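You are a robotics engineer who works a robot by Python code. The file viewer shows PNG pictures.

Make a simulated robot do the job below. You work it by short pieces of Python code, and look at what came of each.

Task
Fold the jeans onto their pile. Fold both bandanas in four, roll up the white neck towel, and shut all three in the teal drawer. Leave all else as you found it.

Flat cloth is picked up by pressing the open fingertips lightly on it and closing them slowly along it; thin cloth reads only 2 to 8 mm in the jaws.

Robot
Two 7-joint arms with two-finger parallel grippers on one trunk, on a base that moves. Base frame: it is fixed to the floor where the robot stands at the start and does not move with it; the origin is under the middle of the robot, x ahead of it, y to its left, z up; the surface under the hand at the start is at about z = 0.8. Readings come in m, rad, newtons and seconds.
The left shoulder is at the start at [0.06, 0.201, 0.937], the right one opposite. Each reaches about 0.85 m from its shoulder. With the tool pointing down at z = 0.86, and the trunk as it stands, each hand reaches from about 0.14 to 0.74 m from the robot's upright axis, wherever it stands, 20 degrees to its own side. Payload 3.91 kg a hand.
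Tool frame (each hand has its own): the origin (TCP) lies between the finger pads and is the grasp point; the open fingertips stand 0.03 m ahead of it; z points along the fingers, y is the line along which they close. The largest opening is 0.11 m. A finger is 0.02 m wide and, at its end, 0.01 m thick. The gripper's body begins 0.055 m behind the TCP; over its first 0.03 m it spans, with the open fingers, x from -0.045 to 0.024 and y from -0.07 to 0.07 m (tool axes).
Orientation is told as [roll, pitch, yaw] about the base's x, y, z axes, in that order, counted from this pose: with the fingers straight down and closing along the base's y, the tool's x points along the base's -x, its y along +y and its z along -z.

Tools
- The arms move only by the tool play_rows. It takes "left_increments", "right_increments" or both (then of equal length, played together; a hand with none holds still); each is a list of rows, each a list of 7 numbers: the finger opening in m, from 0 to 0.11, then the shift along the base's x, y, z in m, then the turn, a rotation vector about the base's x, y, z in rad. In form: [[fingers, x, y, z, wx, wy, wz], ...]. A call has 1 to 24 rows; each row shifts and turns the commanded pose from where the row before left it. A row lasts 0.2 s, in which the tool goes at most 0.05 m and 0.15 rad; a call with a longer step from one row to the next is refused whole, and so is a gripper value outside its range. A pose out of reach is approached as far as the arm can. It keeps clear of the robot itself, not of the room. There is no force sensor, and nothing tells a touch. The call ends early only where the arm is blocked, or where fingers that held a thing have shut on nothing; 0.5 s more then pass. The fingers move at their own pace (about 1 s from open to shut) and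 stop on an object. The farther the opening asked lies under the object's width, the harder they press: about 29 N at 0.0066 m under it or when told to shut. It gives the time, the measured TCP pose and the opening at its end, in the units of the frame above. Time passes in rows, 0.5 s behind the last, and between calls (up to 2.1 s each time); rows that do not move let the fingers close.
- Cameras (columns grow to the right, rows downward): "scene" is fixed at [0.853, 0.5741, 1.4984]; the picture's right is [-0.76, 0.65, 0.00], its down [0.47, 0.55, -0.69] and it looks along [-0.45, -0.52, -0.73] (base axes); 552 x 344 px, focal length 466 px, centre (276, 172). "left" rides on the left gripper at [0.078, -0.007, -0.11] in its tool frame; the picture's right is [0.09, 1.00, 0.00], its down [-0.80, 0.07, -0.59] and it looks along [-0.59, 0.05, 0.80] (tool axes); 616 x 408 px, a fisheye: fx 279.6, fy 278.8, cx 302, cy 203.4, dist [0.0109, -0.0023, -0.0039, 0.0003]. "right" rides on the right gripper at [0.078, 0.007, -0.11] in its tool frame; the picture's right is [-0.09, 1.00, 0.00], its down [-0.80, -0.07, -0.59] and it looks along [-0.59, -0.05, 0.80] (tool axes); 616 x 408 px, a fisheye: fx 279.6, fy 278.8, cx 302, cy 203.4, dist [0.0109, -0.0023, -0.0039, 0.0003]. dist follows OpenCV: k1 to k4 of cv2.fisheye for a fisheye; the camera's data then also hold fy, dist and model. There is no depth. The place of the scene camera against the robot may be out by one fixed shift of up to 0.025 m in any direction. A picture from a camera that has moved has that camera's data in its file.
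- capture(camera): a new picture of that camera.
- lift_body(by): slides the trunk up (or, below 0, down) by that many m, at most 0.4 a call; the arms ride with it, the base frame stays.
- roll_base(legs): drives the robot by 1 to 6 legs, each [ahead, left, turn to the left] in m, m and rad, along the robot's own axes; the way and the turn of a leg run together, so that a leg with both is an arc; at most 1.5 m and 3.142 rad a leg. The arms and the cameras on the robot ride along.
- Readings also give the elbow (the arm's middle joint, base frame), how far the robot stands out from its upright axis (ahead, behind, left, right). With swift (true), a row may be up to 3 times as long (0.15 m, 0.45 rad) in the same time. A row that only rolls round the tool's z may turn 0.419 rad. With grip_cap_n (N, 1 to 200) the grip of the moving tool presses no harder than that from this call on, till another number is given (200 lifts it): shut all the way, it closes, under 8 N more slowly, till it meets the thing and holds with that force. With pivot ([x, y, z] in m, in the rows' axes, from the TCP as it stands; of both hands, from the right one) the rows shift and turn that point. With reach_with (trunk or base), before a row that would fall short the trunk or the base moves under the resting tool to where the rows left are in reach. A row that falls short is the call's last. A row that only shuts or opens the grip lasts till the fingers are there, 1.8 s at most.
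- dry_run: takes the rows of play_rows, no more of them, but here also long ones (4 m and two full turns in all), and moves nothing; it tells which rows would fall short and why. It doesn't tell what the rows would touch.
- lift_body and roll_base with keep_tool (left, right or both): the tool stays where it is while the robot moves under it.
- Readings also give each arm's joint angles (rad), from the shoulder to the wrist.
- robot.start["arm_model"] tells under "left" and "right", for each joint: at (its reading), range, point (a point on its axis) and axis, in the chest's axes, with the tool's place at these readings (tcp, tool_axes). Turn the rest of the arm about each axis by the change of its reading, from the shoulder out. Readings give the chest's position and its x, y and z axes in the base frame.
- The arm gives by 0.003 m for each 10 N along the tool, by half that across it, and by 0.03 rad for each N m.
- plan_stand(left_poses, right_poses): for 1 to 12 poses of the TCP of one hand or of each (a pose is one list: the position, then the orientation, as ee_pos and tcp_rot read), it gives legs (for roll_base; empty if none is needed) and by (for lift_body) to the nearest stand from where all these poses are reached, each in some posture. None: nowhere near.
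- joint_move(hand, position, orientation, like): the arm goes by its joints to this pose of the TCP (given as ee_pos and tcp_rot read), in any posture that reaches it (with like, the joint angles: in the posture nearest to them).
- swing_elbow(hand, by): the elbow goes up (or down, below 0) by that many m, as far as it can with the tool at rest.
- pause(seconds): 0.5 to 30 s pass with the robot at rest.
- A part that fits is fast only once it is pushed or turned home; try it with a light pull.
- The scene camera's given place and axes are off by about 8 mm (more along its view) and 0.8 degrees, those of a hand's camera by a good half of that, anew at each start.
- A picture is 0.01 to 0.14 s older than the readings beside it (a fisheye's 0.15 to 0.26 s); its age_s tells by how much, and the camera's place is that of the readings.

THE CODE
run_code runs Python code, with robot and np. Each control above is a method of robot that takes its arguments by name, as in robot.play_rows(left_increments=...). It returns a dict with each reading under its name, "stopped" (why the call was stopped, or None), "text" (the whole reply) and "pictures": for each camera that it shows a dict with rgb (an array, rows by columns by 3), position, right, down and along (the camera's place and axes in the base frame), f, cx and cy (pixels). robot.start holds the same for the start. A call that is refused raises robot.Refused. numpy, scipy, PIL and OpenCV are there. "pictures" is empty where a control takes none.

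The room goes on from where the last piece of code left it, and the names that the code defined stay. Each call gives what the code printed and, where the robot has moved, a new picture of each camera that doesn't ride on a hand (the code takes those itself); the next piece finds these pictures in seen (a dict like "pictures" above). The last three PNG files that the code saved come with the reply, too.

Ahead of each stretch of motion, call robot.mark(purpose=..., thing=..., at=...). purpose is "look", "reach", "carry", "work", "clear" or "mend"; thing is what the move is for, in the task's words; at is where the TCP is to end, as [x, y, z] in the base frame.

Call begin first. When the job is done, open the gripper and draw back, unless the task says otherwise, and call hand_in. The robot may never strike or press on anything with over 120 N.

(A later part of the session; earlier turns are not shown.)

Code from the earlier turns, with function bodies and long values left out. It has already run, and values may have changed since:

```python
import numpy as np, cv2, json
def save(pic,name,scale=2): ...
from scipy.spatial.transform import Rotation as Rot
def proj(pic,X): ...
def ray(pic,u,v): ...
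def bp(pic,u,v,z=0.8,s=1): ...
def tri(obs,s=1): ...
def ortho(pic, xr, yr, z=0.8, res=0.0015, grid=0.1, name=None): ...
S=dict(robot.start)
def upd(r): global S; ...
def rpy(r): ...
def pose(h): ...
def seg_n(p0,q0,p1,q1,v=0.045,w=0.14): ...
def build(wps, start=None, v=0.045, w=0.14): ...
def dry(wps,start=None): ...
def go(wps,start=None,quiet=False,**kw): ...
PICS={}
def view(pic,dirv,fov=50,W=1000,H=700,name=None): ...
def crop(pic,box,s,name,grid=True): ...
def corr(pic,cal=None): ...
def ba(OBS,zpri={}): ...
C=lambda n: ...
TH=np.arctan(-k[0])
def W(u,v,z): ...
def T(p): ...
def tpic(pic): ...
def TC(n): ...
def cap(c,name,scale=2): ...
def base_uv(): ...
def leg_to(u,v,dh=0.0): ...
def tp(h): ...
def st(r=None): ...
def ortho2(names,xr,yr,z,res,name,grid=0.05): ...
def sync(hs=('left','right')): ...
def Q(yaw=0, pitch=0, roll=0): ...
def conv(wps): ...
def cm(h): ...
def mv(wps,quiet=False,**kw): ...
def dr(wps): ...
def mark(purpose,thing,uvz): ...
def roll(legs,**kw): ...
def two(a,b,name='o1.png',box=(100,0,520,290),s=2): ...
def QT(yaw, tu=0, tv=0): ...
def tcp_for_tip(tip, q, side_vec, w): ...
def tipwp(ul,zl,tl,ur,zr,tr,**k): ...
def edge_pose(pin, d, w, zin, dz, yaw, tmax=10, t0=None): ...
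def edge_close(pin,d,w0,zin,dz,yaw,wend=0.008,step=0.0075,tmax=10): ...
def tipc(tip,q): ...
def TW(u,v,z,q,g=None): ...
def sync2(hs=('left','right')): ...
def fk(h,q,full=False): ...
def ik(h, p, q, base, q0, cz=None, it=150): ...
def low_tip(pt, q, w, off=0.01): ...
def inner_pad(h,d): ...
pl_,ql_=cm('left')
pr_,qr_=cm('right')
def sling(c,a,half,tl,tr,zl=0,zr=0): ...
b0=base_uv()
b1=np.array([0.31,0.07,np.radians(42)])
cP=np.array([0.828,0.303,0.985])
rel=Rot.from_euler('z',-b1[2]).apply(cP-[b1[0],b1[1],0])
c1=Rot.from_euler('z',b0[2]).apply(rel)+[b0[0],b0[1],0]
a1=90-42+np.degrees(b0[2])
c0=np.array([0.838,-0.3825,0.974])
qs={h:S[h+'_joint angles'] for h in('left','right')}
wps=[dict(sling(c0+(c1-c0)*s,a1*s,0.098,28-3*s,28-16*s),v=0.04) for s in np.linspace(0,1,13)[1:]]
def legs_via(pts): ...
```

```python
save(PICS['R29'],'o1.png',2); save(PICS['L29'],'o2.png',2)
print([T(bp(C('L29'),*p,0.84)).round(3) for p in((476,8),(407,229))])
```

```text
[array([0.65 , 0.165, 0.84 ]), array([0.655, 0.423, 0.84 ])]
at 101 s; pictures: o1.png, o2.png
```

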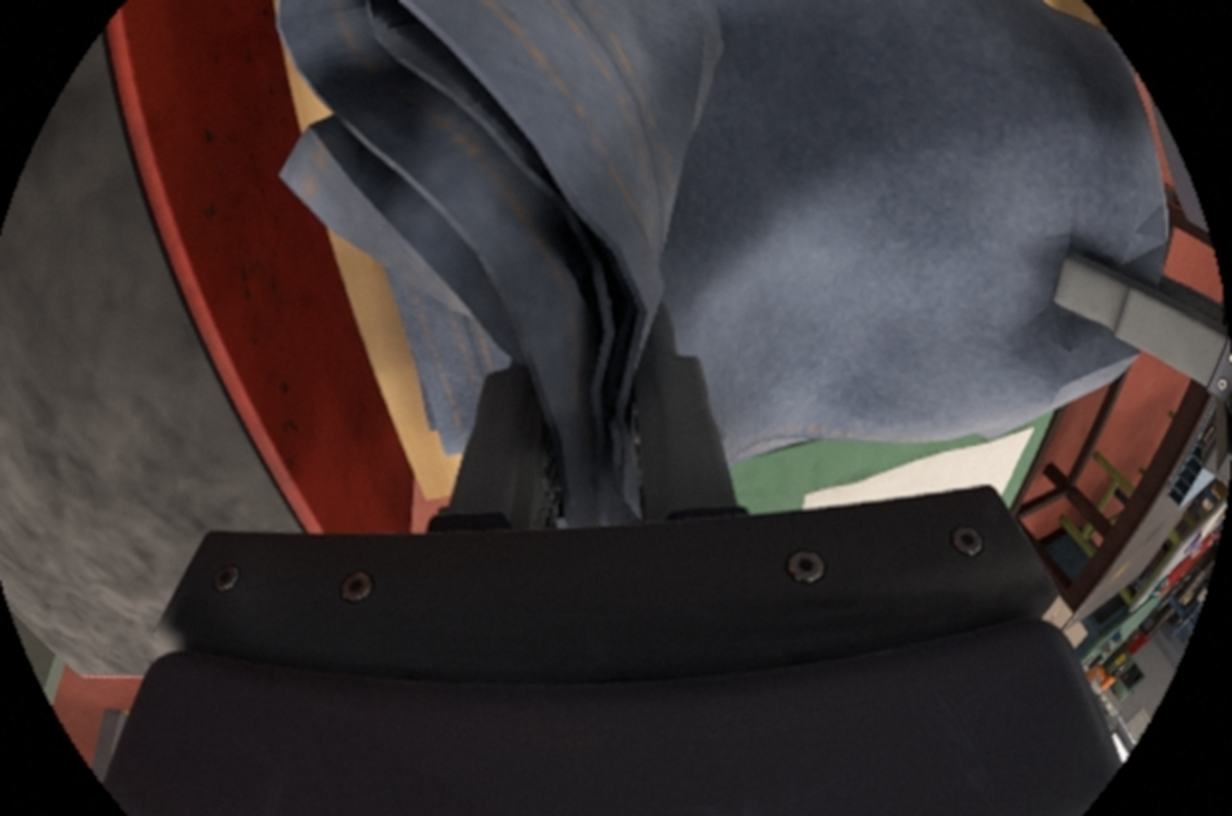

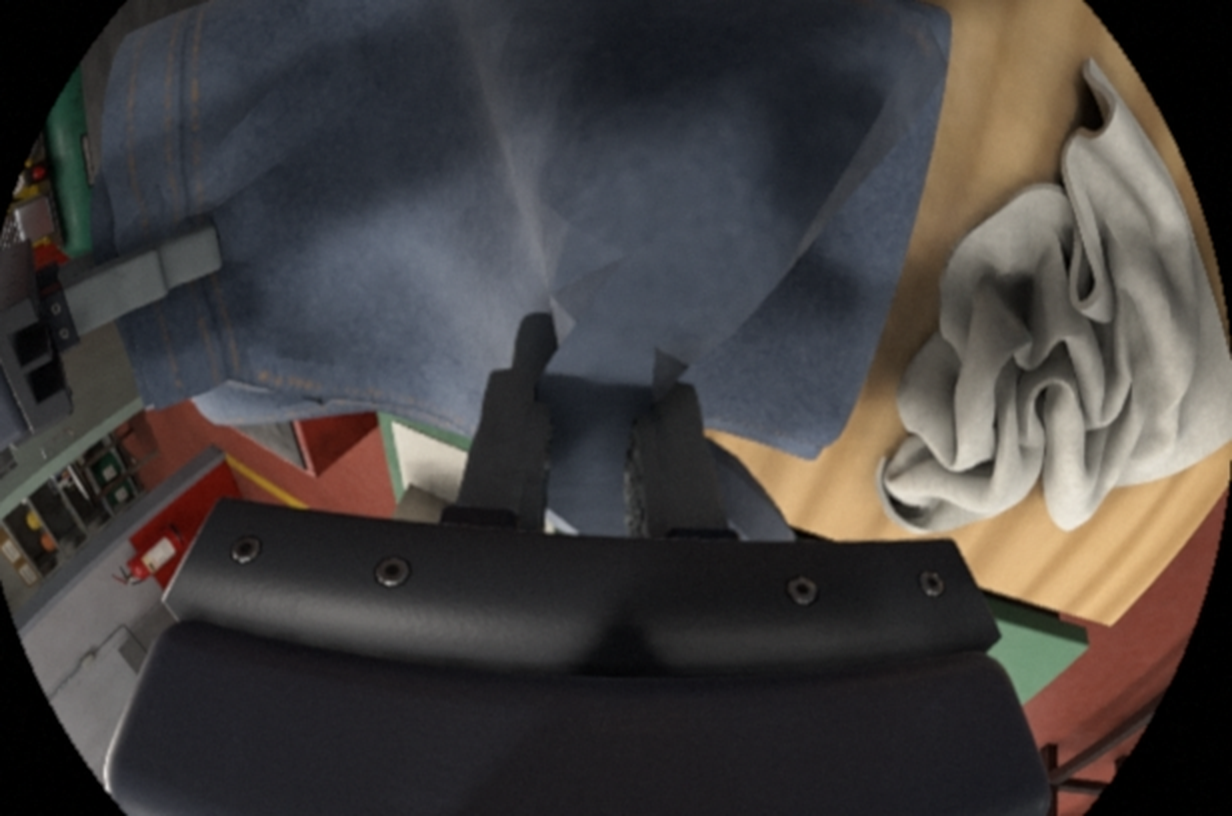

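```python
cx,cy=0.830,0.303
wps=[dict(sling([cx,cy,0.95],90,0.099,25,12),v=0.025),dict(sling([cx,cy,0.915],90,0.107,25,12),v=0.018),dict(sling([cx,cy,0.89],90,0.114,25,12),v=0.013),dict(sling([cx,cy,0.870],90,0.117,25,12),v=0.01)]
if dr(wps):
    mark("carry","jeans",wps[-1]['L'][0]); mv(wps)
cap('left','L30',0); cap('right','R30',0); two('L30','R30',box=(0,0,616,300),s=1.5,name='o2.png')
```

```text
every row is in reach
t 104.0 stopped None base uv [0.3234 0.0626 0.7207] chest z 1.1176
  left [0.7012 0.3021 0.9009] [-0.44   -0.003   1.5657] w 0.0168 q [-0.867, 1.014, -0.41, 1.88, 1.075, 0.117, 0.41] el [0.47 0.27 1.36]
  right [0.9524 0.3015 0.9074] [ 0.22   -0.002   1.5727] w 0.0164 q [-0.096, 1.267, -0.632, 0.719, 0.38, 1.384, -1.091] el [0.74 0.16 1.22]
  err right [-0.8465 -1.5199  8.0556] mm 0.011
  err left [ 0.8552 -0.9409  3.7108] mm 0.007
at 104 s; pictures: scene, o2.png
```

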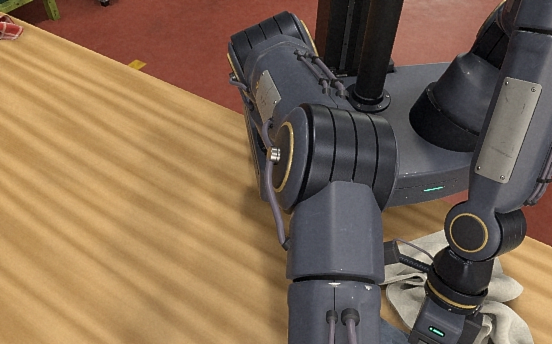

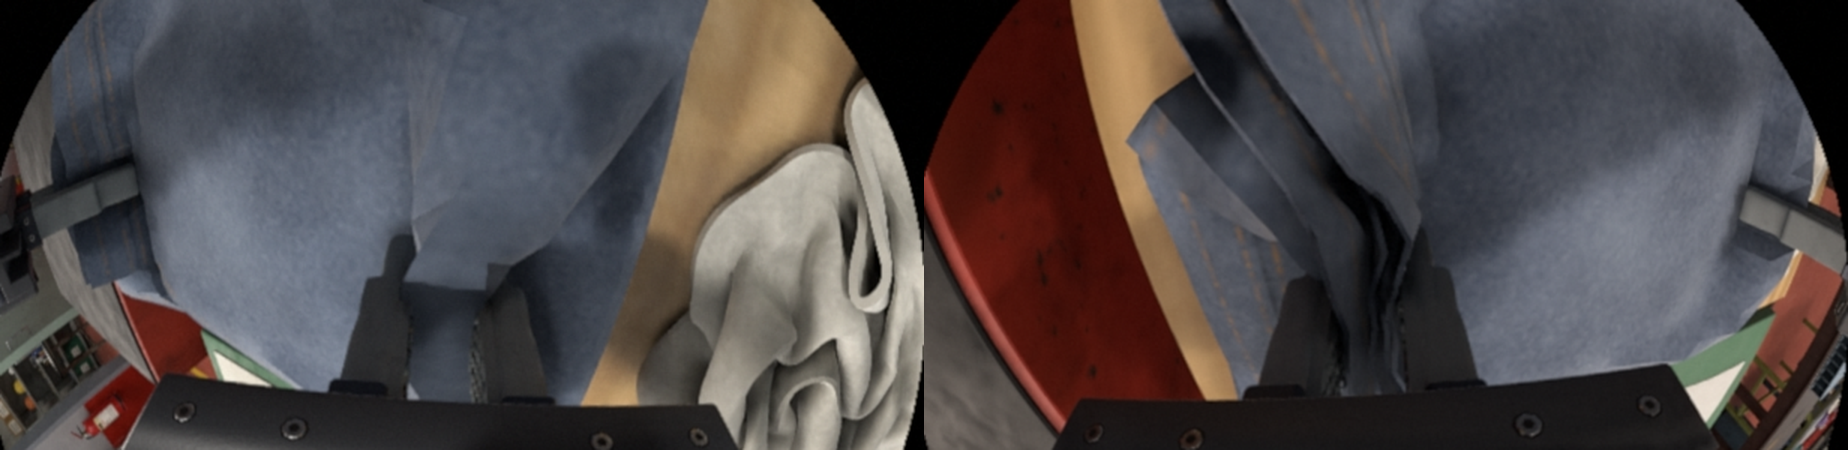

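```python
a,b=QT(90,8),QT(90,2)
wps=[dict(L=(tipc([0.712,0.303,0.878],QT(90,22)),QT(90,22)),R=(tipc([0.948,0.303,0.882],QT(90,-10)),QT(90,-10))),
     dict(L=(tipc([0.682,0.303,0.882],a),a,0.08),R=(tipc([0.978,0.303,0.888],b),b,0.08),n=5,ramp=True),
     dict(L=(tipc([0.675,0.303,0.95],a),),R=(tipc([0.985,0.303,0.95],QT(90,6)),QT(90,6)),n=3)]
if dr(wps):
    mark("clear","jeans",wps[-1]['L'][0]); mv(wps)
cap('left','L31',2); cap('right','R31',2)
```

```text
every row is in reach
t 109.5 stopped None base uv [0.3234 0.0626 0.7207] chest z 1.117
  left [0.6709 0.3017 0.9777] [-0.134   0.002   1.5677] w 0.0796 q [-1.278, 1.075, -0.972, 1.758, 0.775, 0.834, 0.86] el [0.44 0.15 1.37]
  right [0.9814 0.3016 0.9789] [-0.106   0.      1.5747] w 0.0802 q [-0.29, 1.103, -0.782, 0.935, 0.3, 1.131, -1.068] el [0.7  0.16 1.29]
  err right [-0.4734 -1.3922 -0.9357] mm 0.004
  err left [ 0.117  -1.2806 -2.008 ] mm 0.007
at 110 s; pictures: scene, L31.png, R31.png
```

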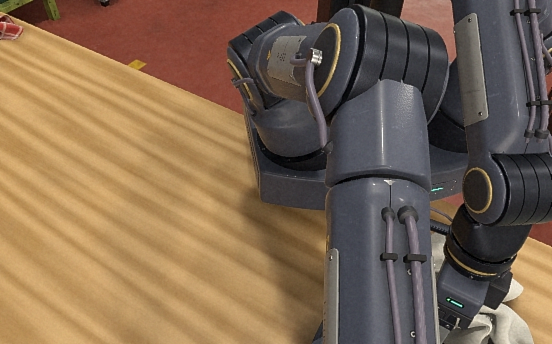

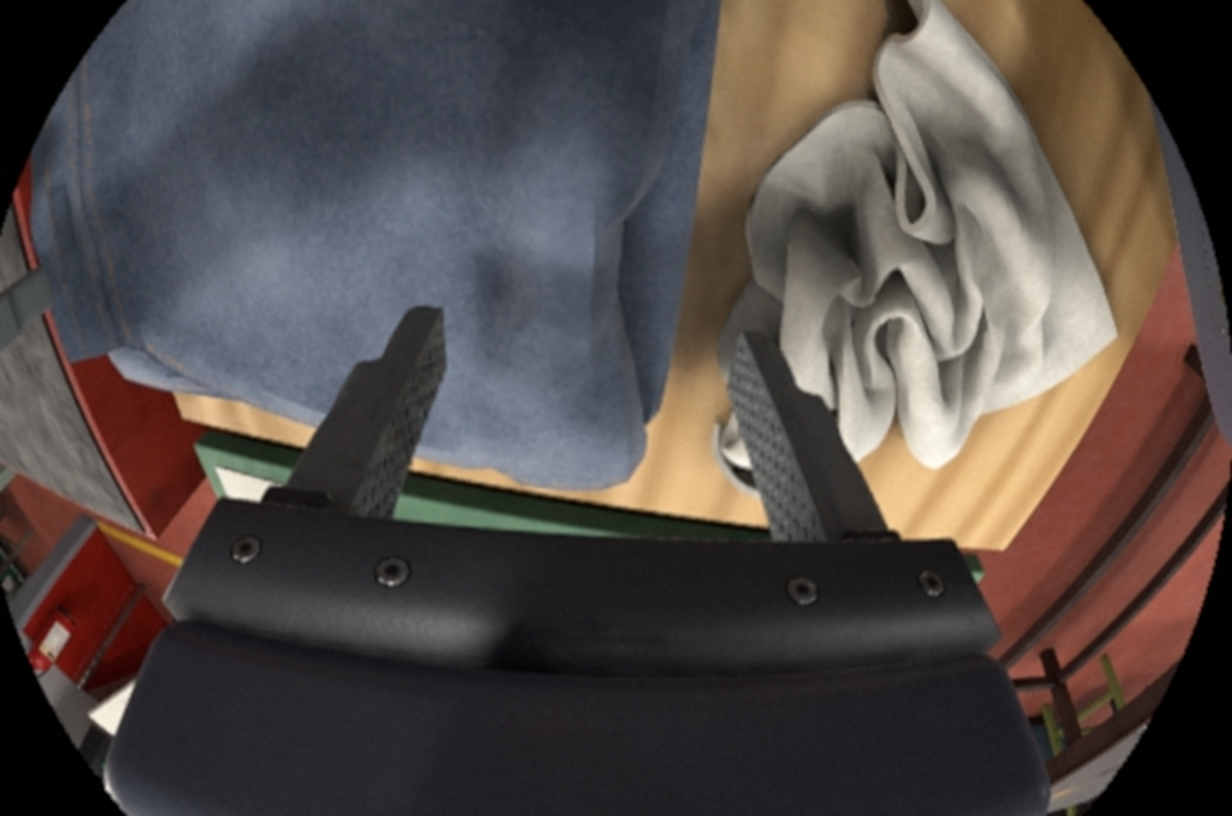

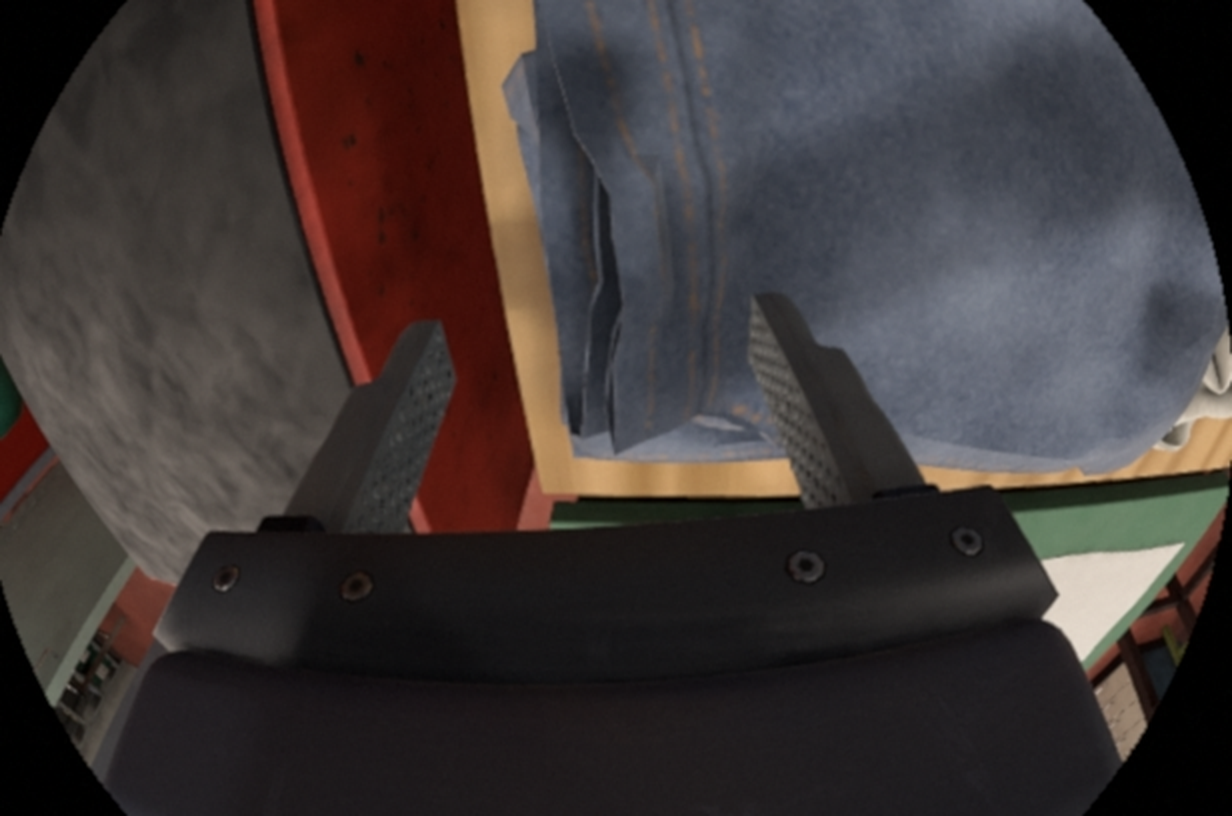

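```python
def relp(x,y,z,b=None):
    b=base_uv() if b is None else b
    return Rot.from_euler('z',b[2]).apply([x,y,z])+[b[0],b[1],0]
hd=np.degrees(base_uv()[2])
wps=[dict(L=([0.64,0.33,1.06],),R=([0.93,0.28,1.06],)),dict(L=(relp(0.42,0.16,1.17),QT(hd),0.05),R=(relp(0.42,-0.18,1.17),QT(hd),0.05),ramp=True)]
if dr(wps):
    mark("clear","jeans",wps[-1]['R'][0]); mv(wps)
cap('right','R32',2); cap('left','L32',0); cap('scene','S32',0)
ortho2(['R32','L32'],[(0.55,1.1)]*2,[(0.05,0.6)]*2,0.885,0.0008,'o1.png')
```

```text
every row is in reach
t 112.6 stopped None base uv [0.3234 0.0626 0.7207] chest z 1.1172
  left [0.5337 0.4589 1.1682] [0.009  0.003  0.7177] w 0.0504 q [-1.206, 0.489, -1.192, 1.639, 0.096, 1.332, 0.031] el [0.3  0.26 1.45]
  right [0.7566 0.2036 1.1695] [-0.004   0.      0.7267] w 0.0502 q [-1.239, 0.538, -1.353, 1.648, 0.176, 1.34, -0.119] el [0.5  0.03 1.45]
  err right [-1.1457 -0.829  -0.5   ] mm 0.007
  err left [ 0.2747 -1.0758 -1.8   ] mm 0.01
at 113 s; pictures: scene, R32.png, o1.png
```

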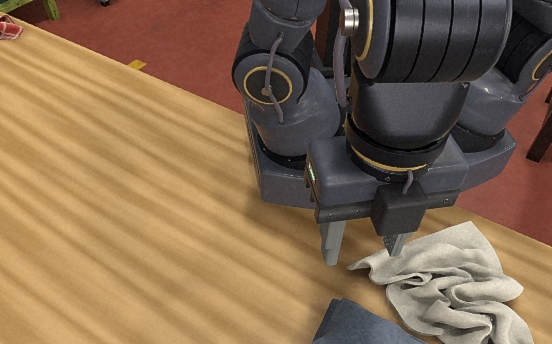

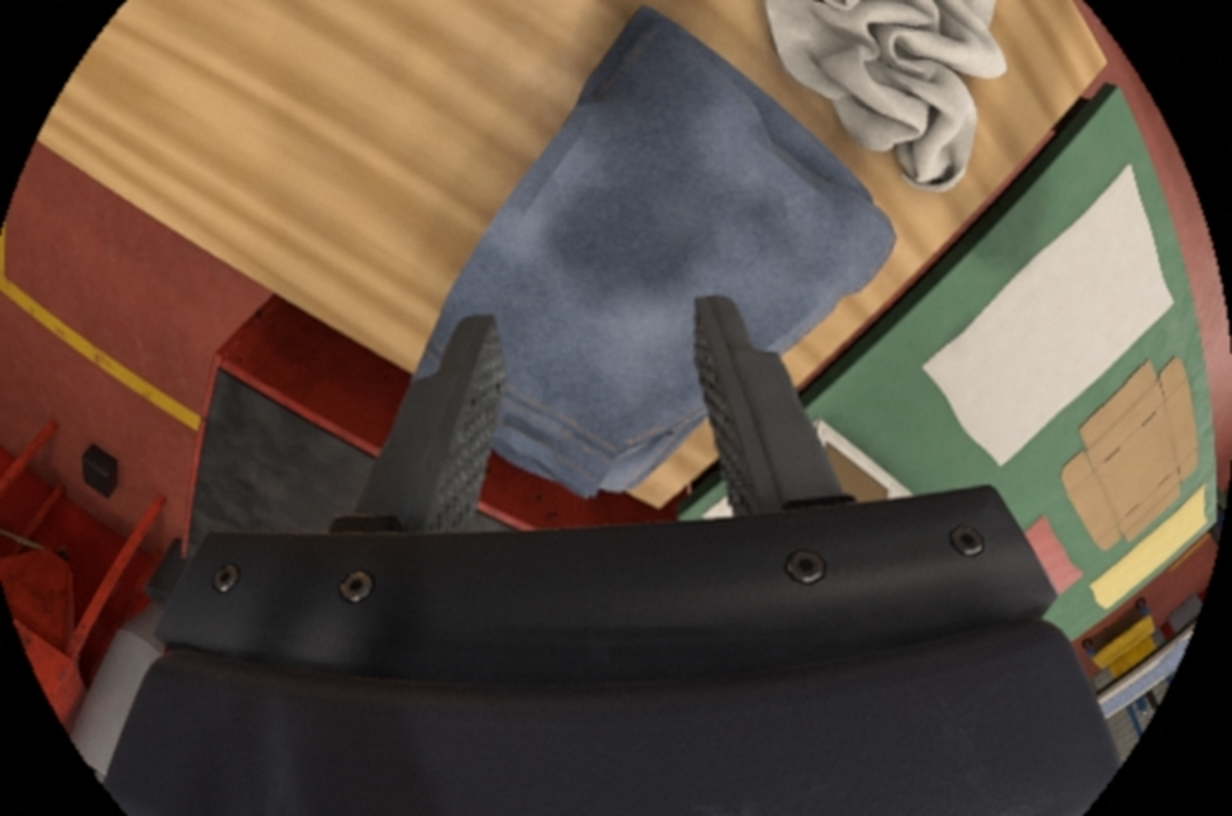

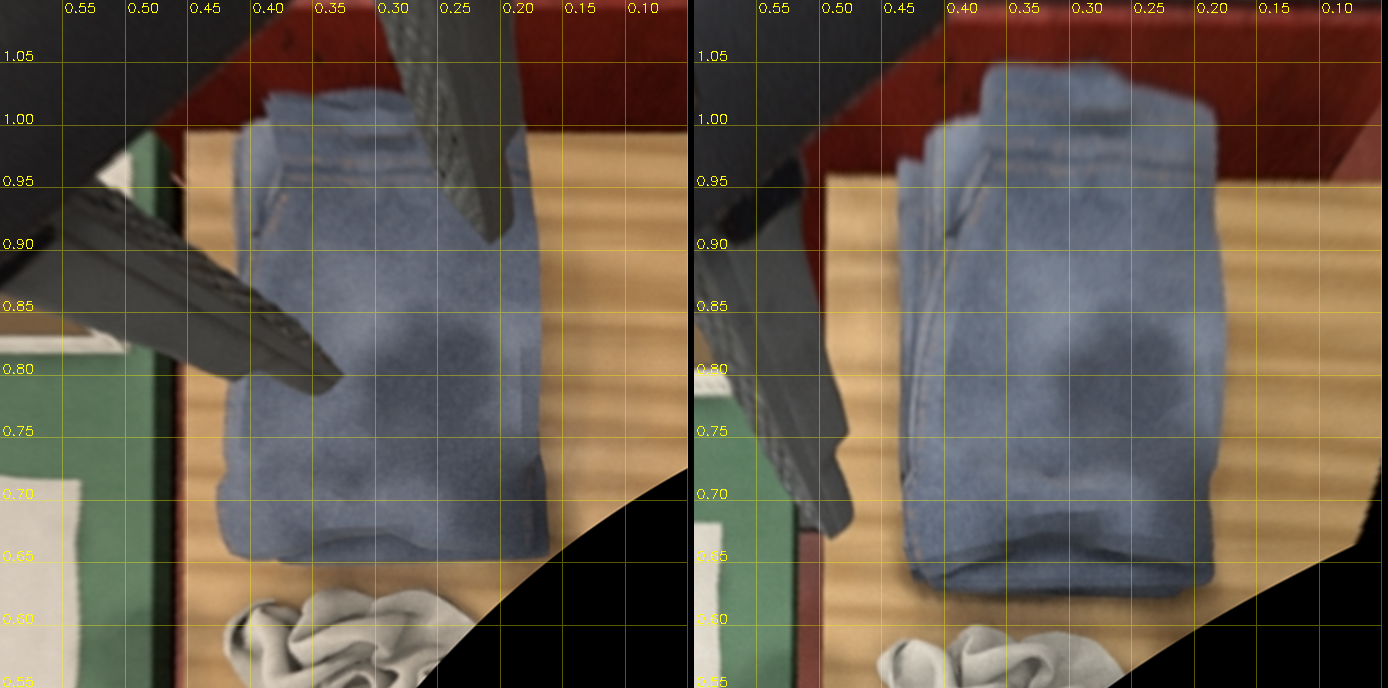

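```python
mark("reach","bandanas",[0.45,-1.03,1.17])
lg=legs_via([(0.17,-0.35,np.radians(15)),(0.03,-0.85,0.0)]); print(lg)
roll(lg)
cap('right','R33',2); cap('left','L33',2)
ortho2(['R33','L33'],[(0.3,1.05)]*2,[(-1.3,-0.85)]*2,0.82,0.0007,'o1.png')
```

```text
[[-0.3327970933079976, -0.2939835760227534, -0.45885847212961495], [-0.20464931131068942, -0.4788149870001384, -0.26179938779914935]]
t 118.0 stopped None base uv [ 0.0345 -0.8567  0.0017] chest z 1.1172
  left [ 0.4566 -0.6954  1.1678] [0.009  0.003  0.0037] w 0.0504 q [-1.204, 0.49, -1.19, 1.639, 0.098, 1.332, 0.03] el [ 0.15 -0.69  1.45]
  right [ 0.4584 -1.0348  1.1693] [-0.004   0.      0.0127] w 0.0502 q [-1.234, 0.539, -1.351, 1.646, 0.176, 1.339, -0.12] el [ 0.15 -1.    1.45]
at 118 s; pictures: scene, R33.png, L33.png, o1.png
```

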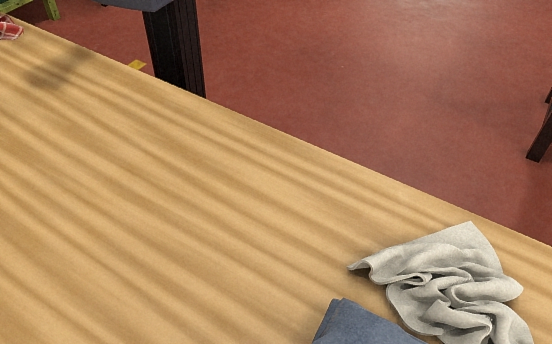

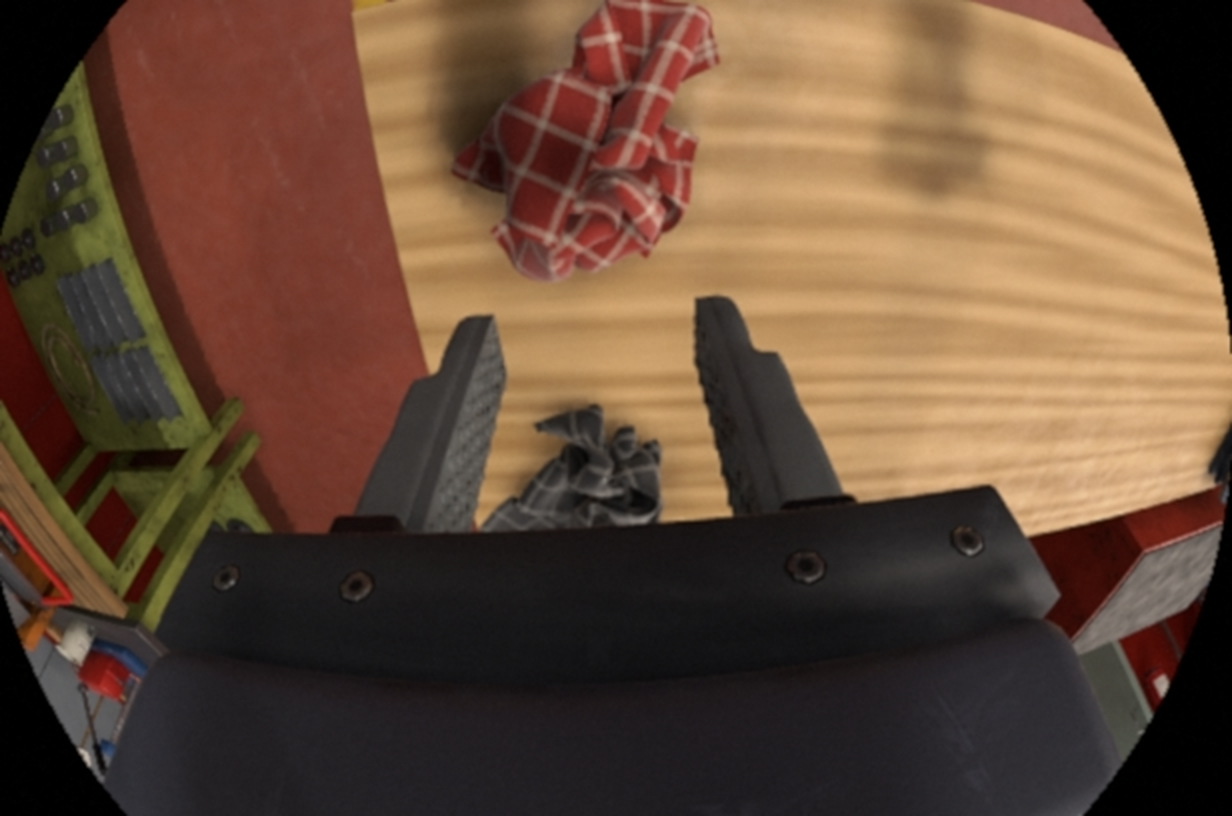

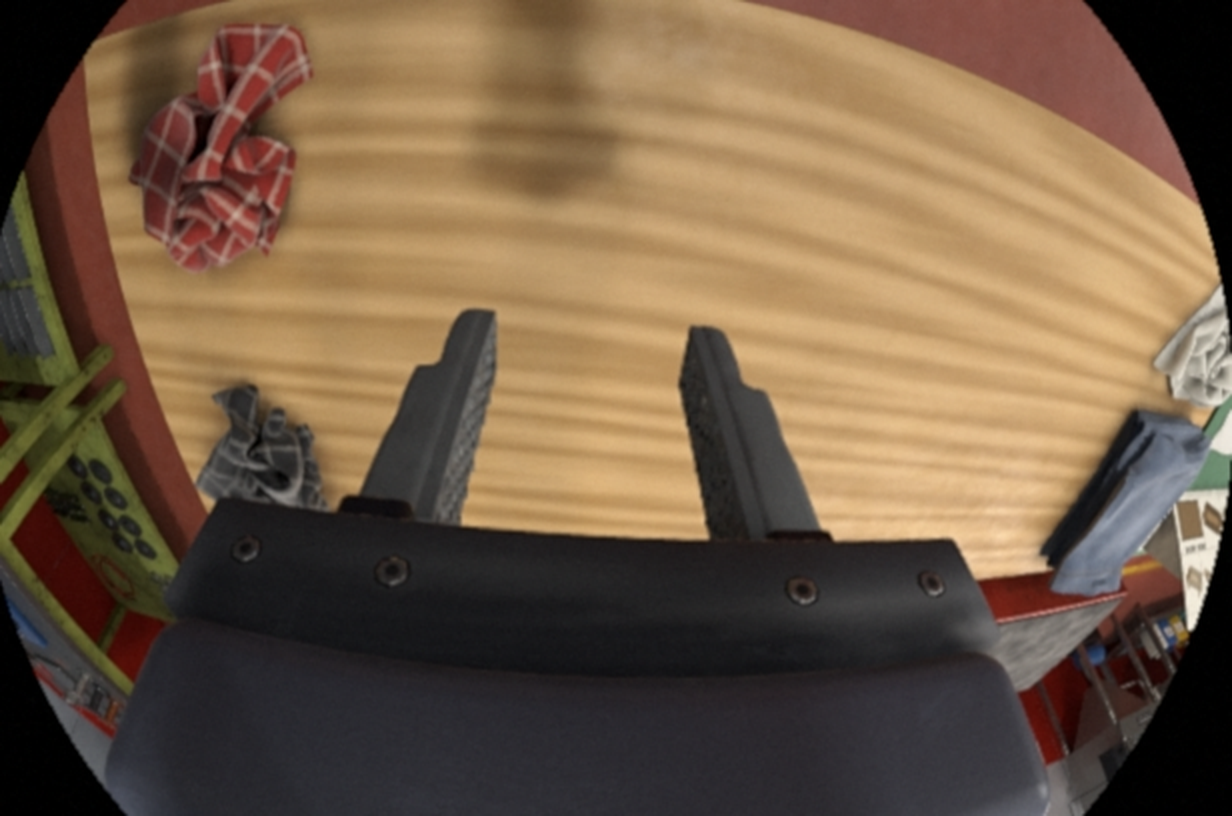

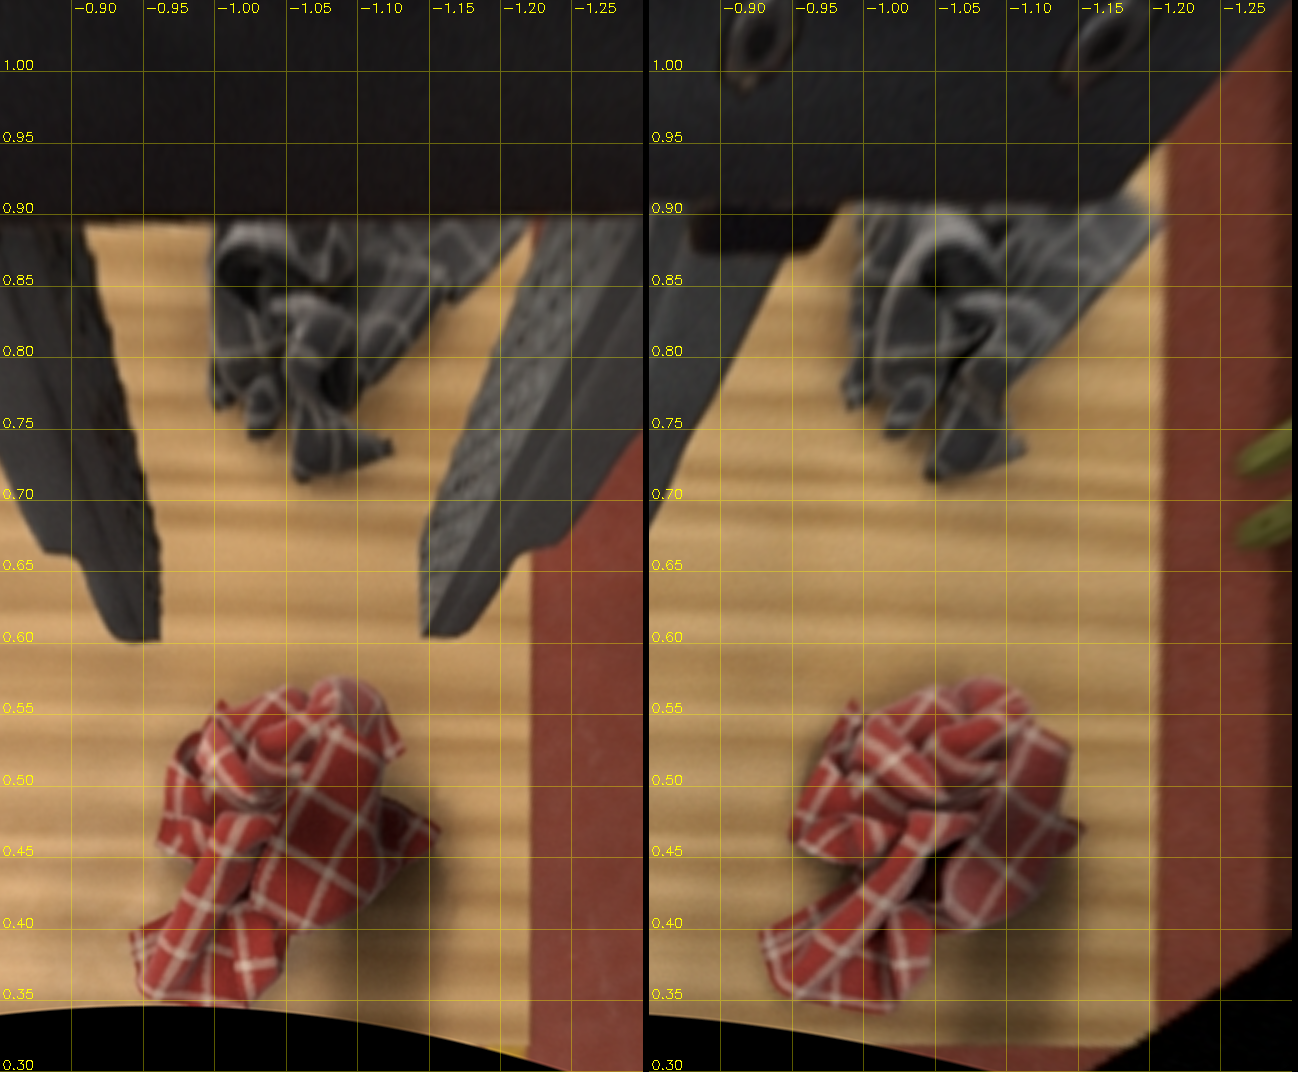

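```python
sync2()
wps=[dict(L=([0.40,-0.90,0.97],QT(-70),0.04),R=([0.45,-1.15,0.97],QT(60),0.04))]
if dr(wps):
    mark("reach","red bandana",wps[-1]['R'][0]); mv(wps)
cap('right','R34',2); cap('left','L34',2)
ortho2(['L34','R34'],[(0.3,0.62)]*2,[(-1.22,-0.88)]*2,0.812,0.0004,'o1.png')
```

```text
every row is in reach
t 121.0 stopped None base uv [ 0.0344 -0.8568  0.0017] chest z 1.1178
  left [ 0.3998 -0.9006  0.9692] [ 0.      0.     -1.2213] w 0.0405 q [-1.089, 0.862, -0.525, 1.84, 0.178, 0.75, -0.686] el [ 0.21 -0.79  1.4 ]
  right [ 0.4507 -1.1509  0.9687] [ 0.003  -0.004   1.0457] w 0.0401 q [-0.442, 0.562, -0.827, 1.937, 0.112, 0.702, -1.405] el [ 0.26 -1.08  1.41]
  err right [ 0.6915 -0.9187 -1.3   ] mm 0.005
  err left [-0.1882 -0.6104 -0.8   ] mm 0.0
at 121 s; pictures: scene, R34.png, L34.png, o1.png
```

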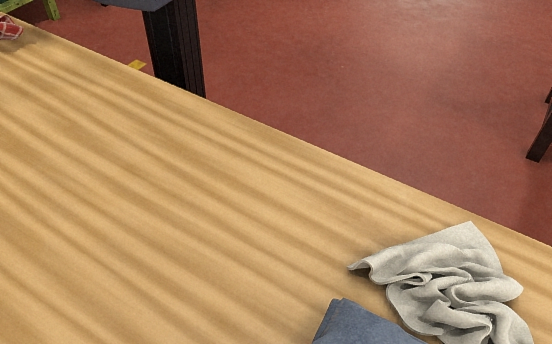

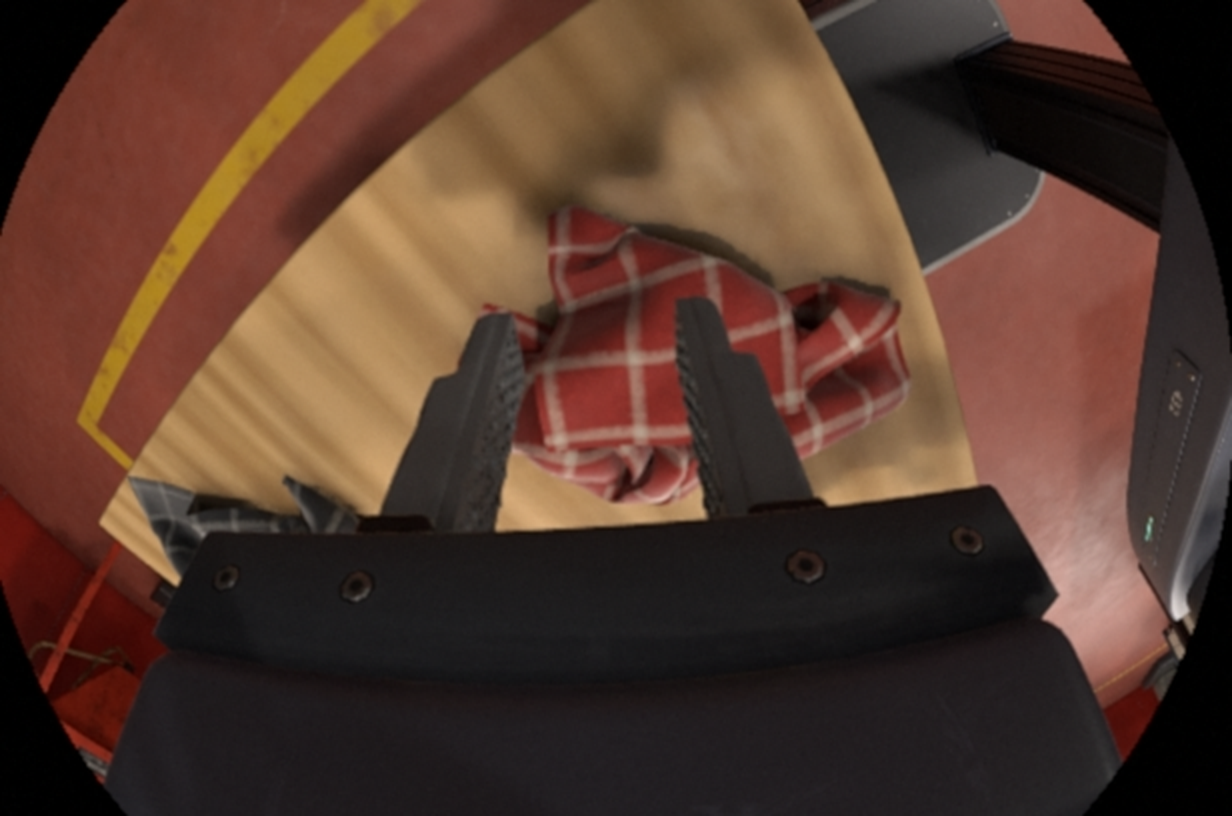

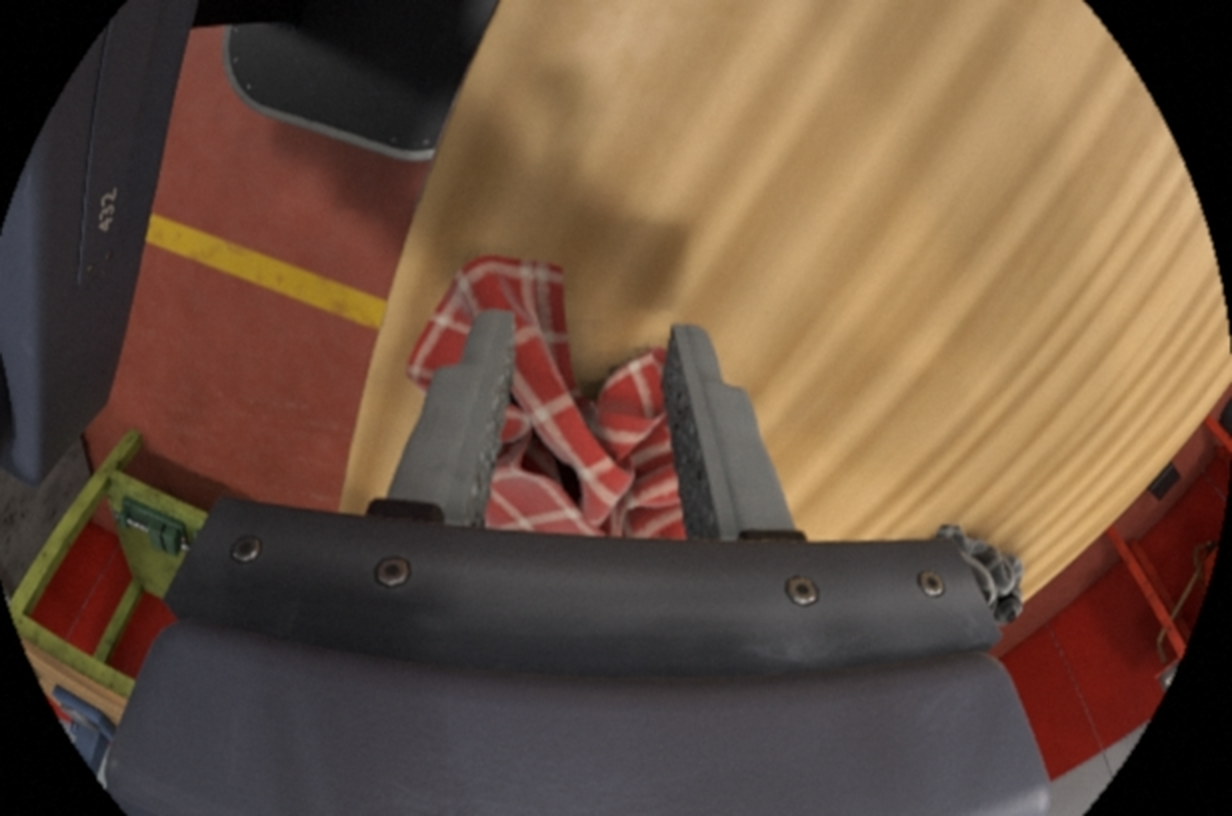

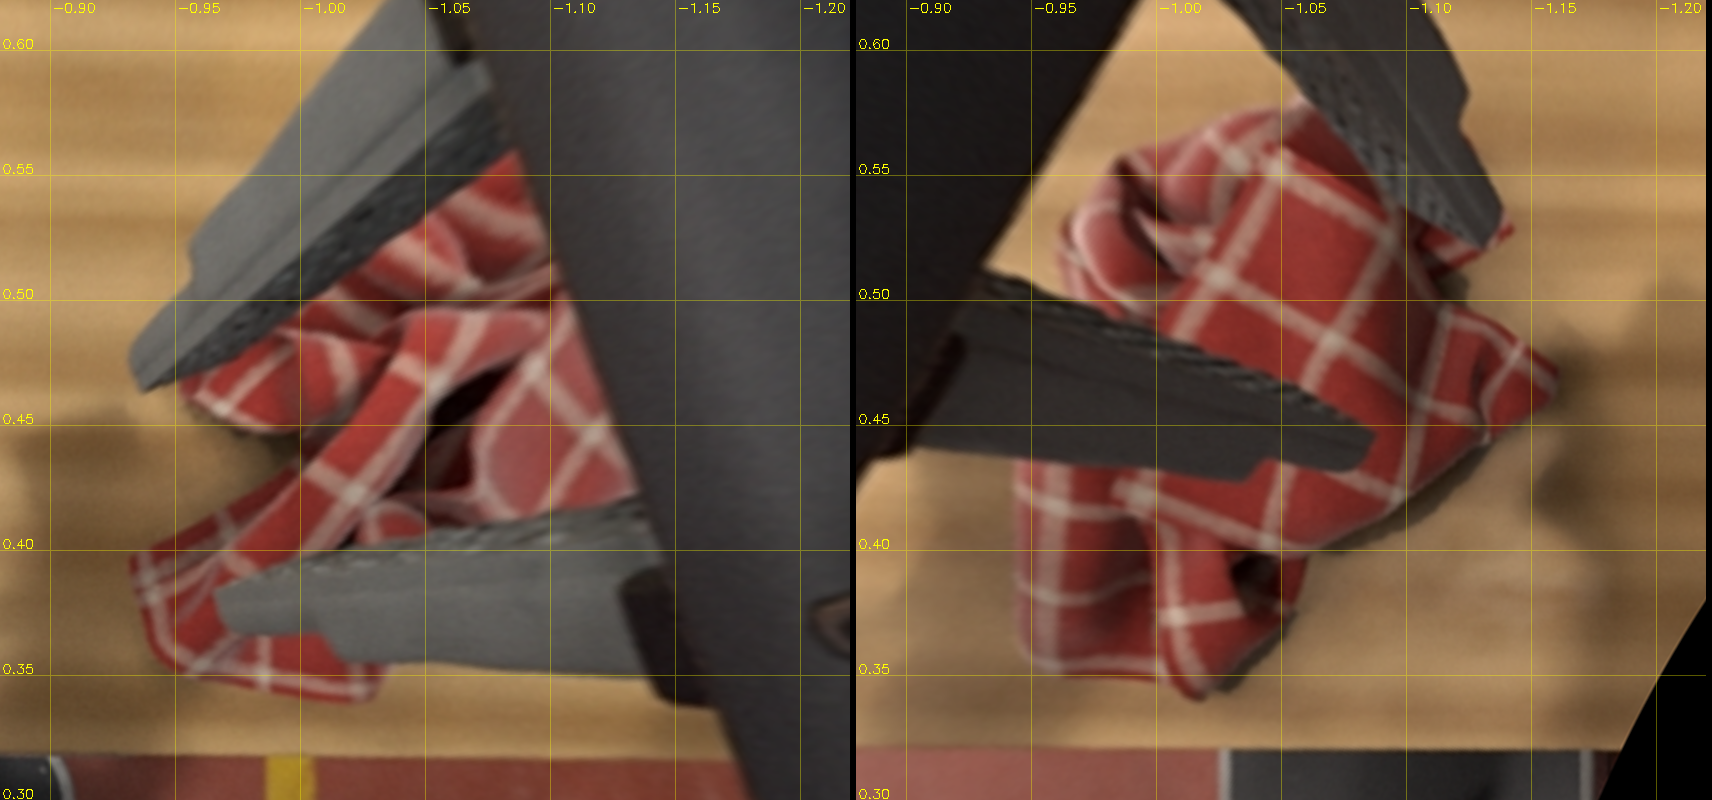

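```python
crop(PICS['R34'],(230,90,470,260),6,'o1.png'); crop(PICS['L34'],(190,110,350,280),6,'o2.png'); crop(PICS['R33'],(210,0,380,150),7,'o3.png')
print(T(tri([(C('R34'),276,106),(C('R33'),226,84)])[0]),T(tri([(C('L34'),282,133),(C('R33'),360,31),(C('L33'),156,37)])[0]))
```

```text
[ 0.4696 -1.1601  0.8089] [ 0.3982 -0.9352  0.8017]
at 121 s; pictures: o1.png, o2.png, o3.png
```

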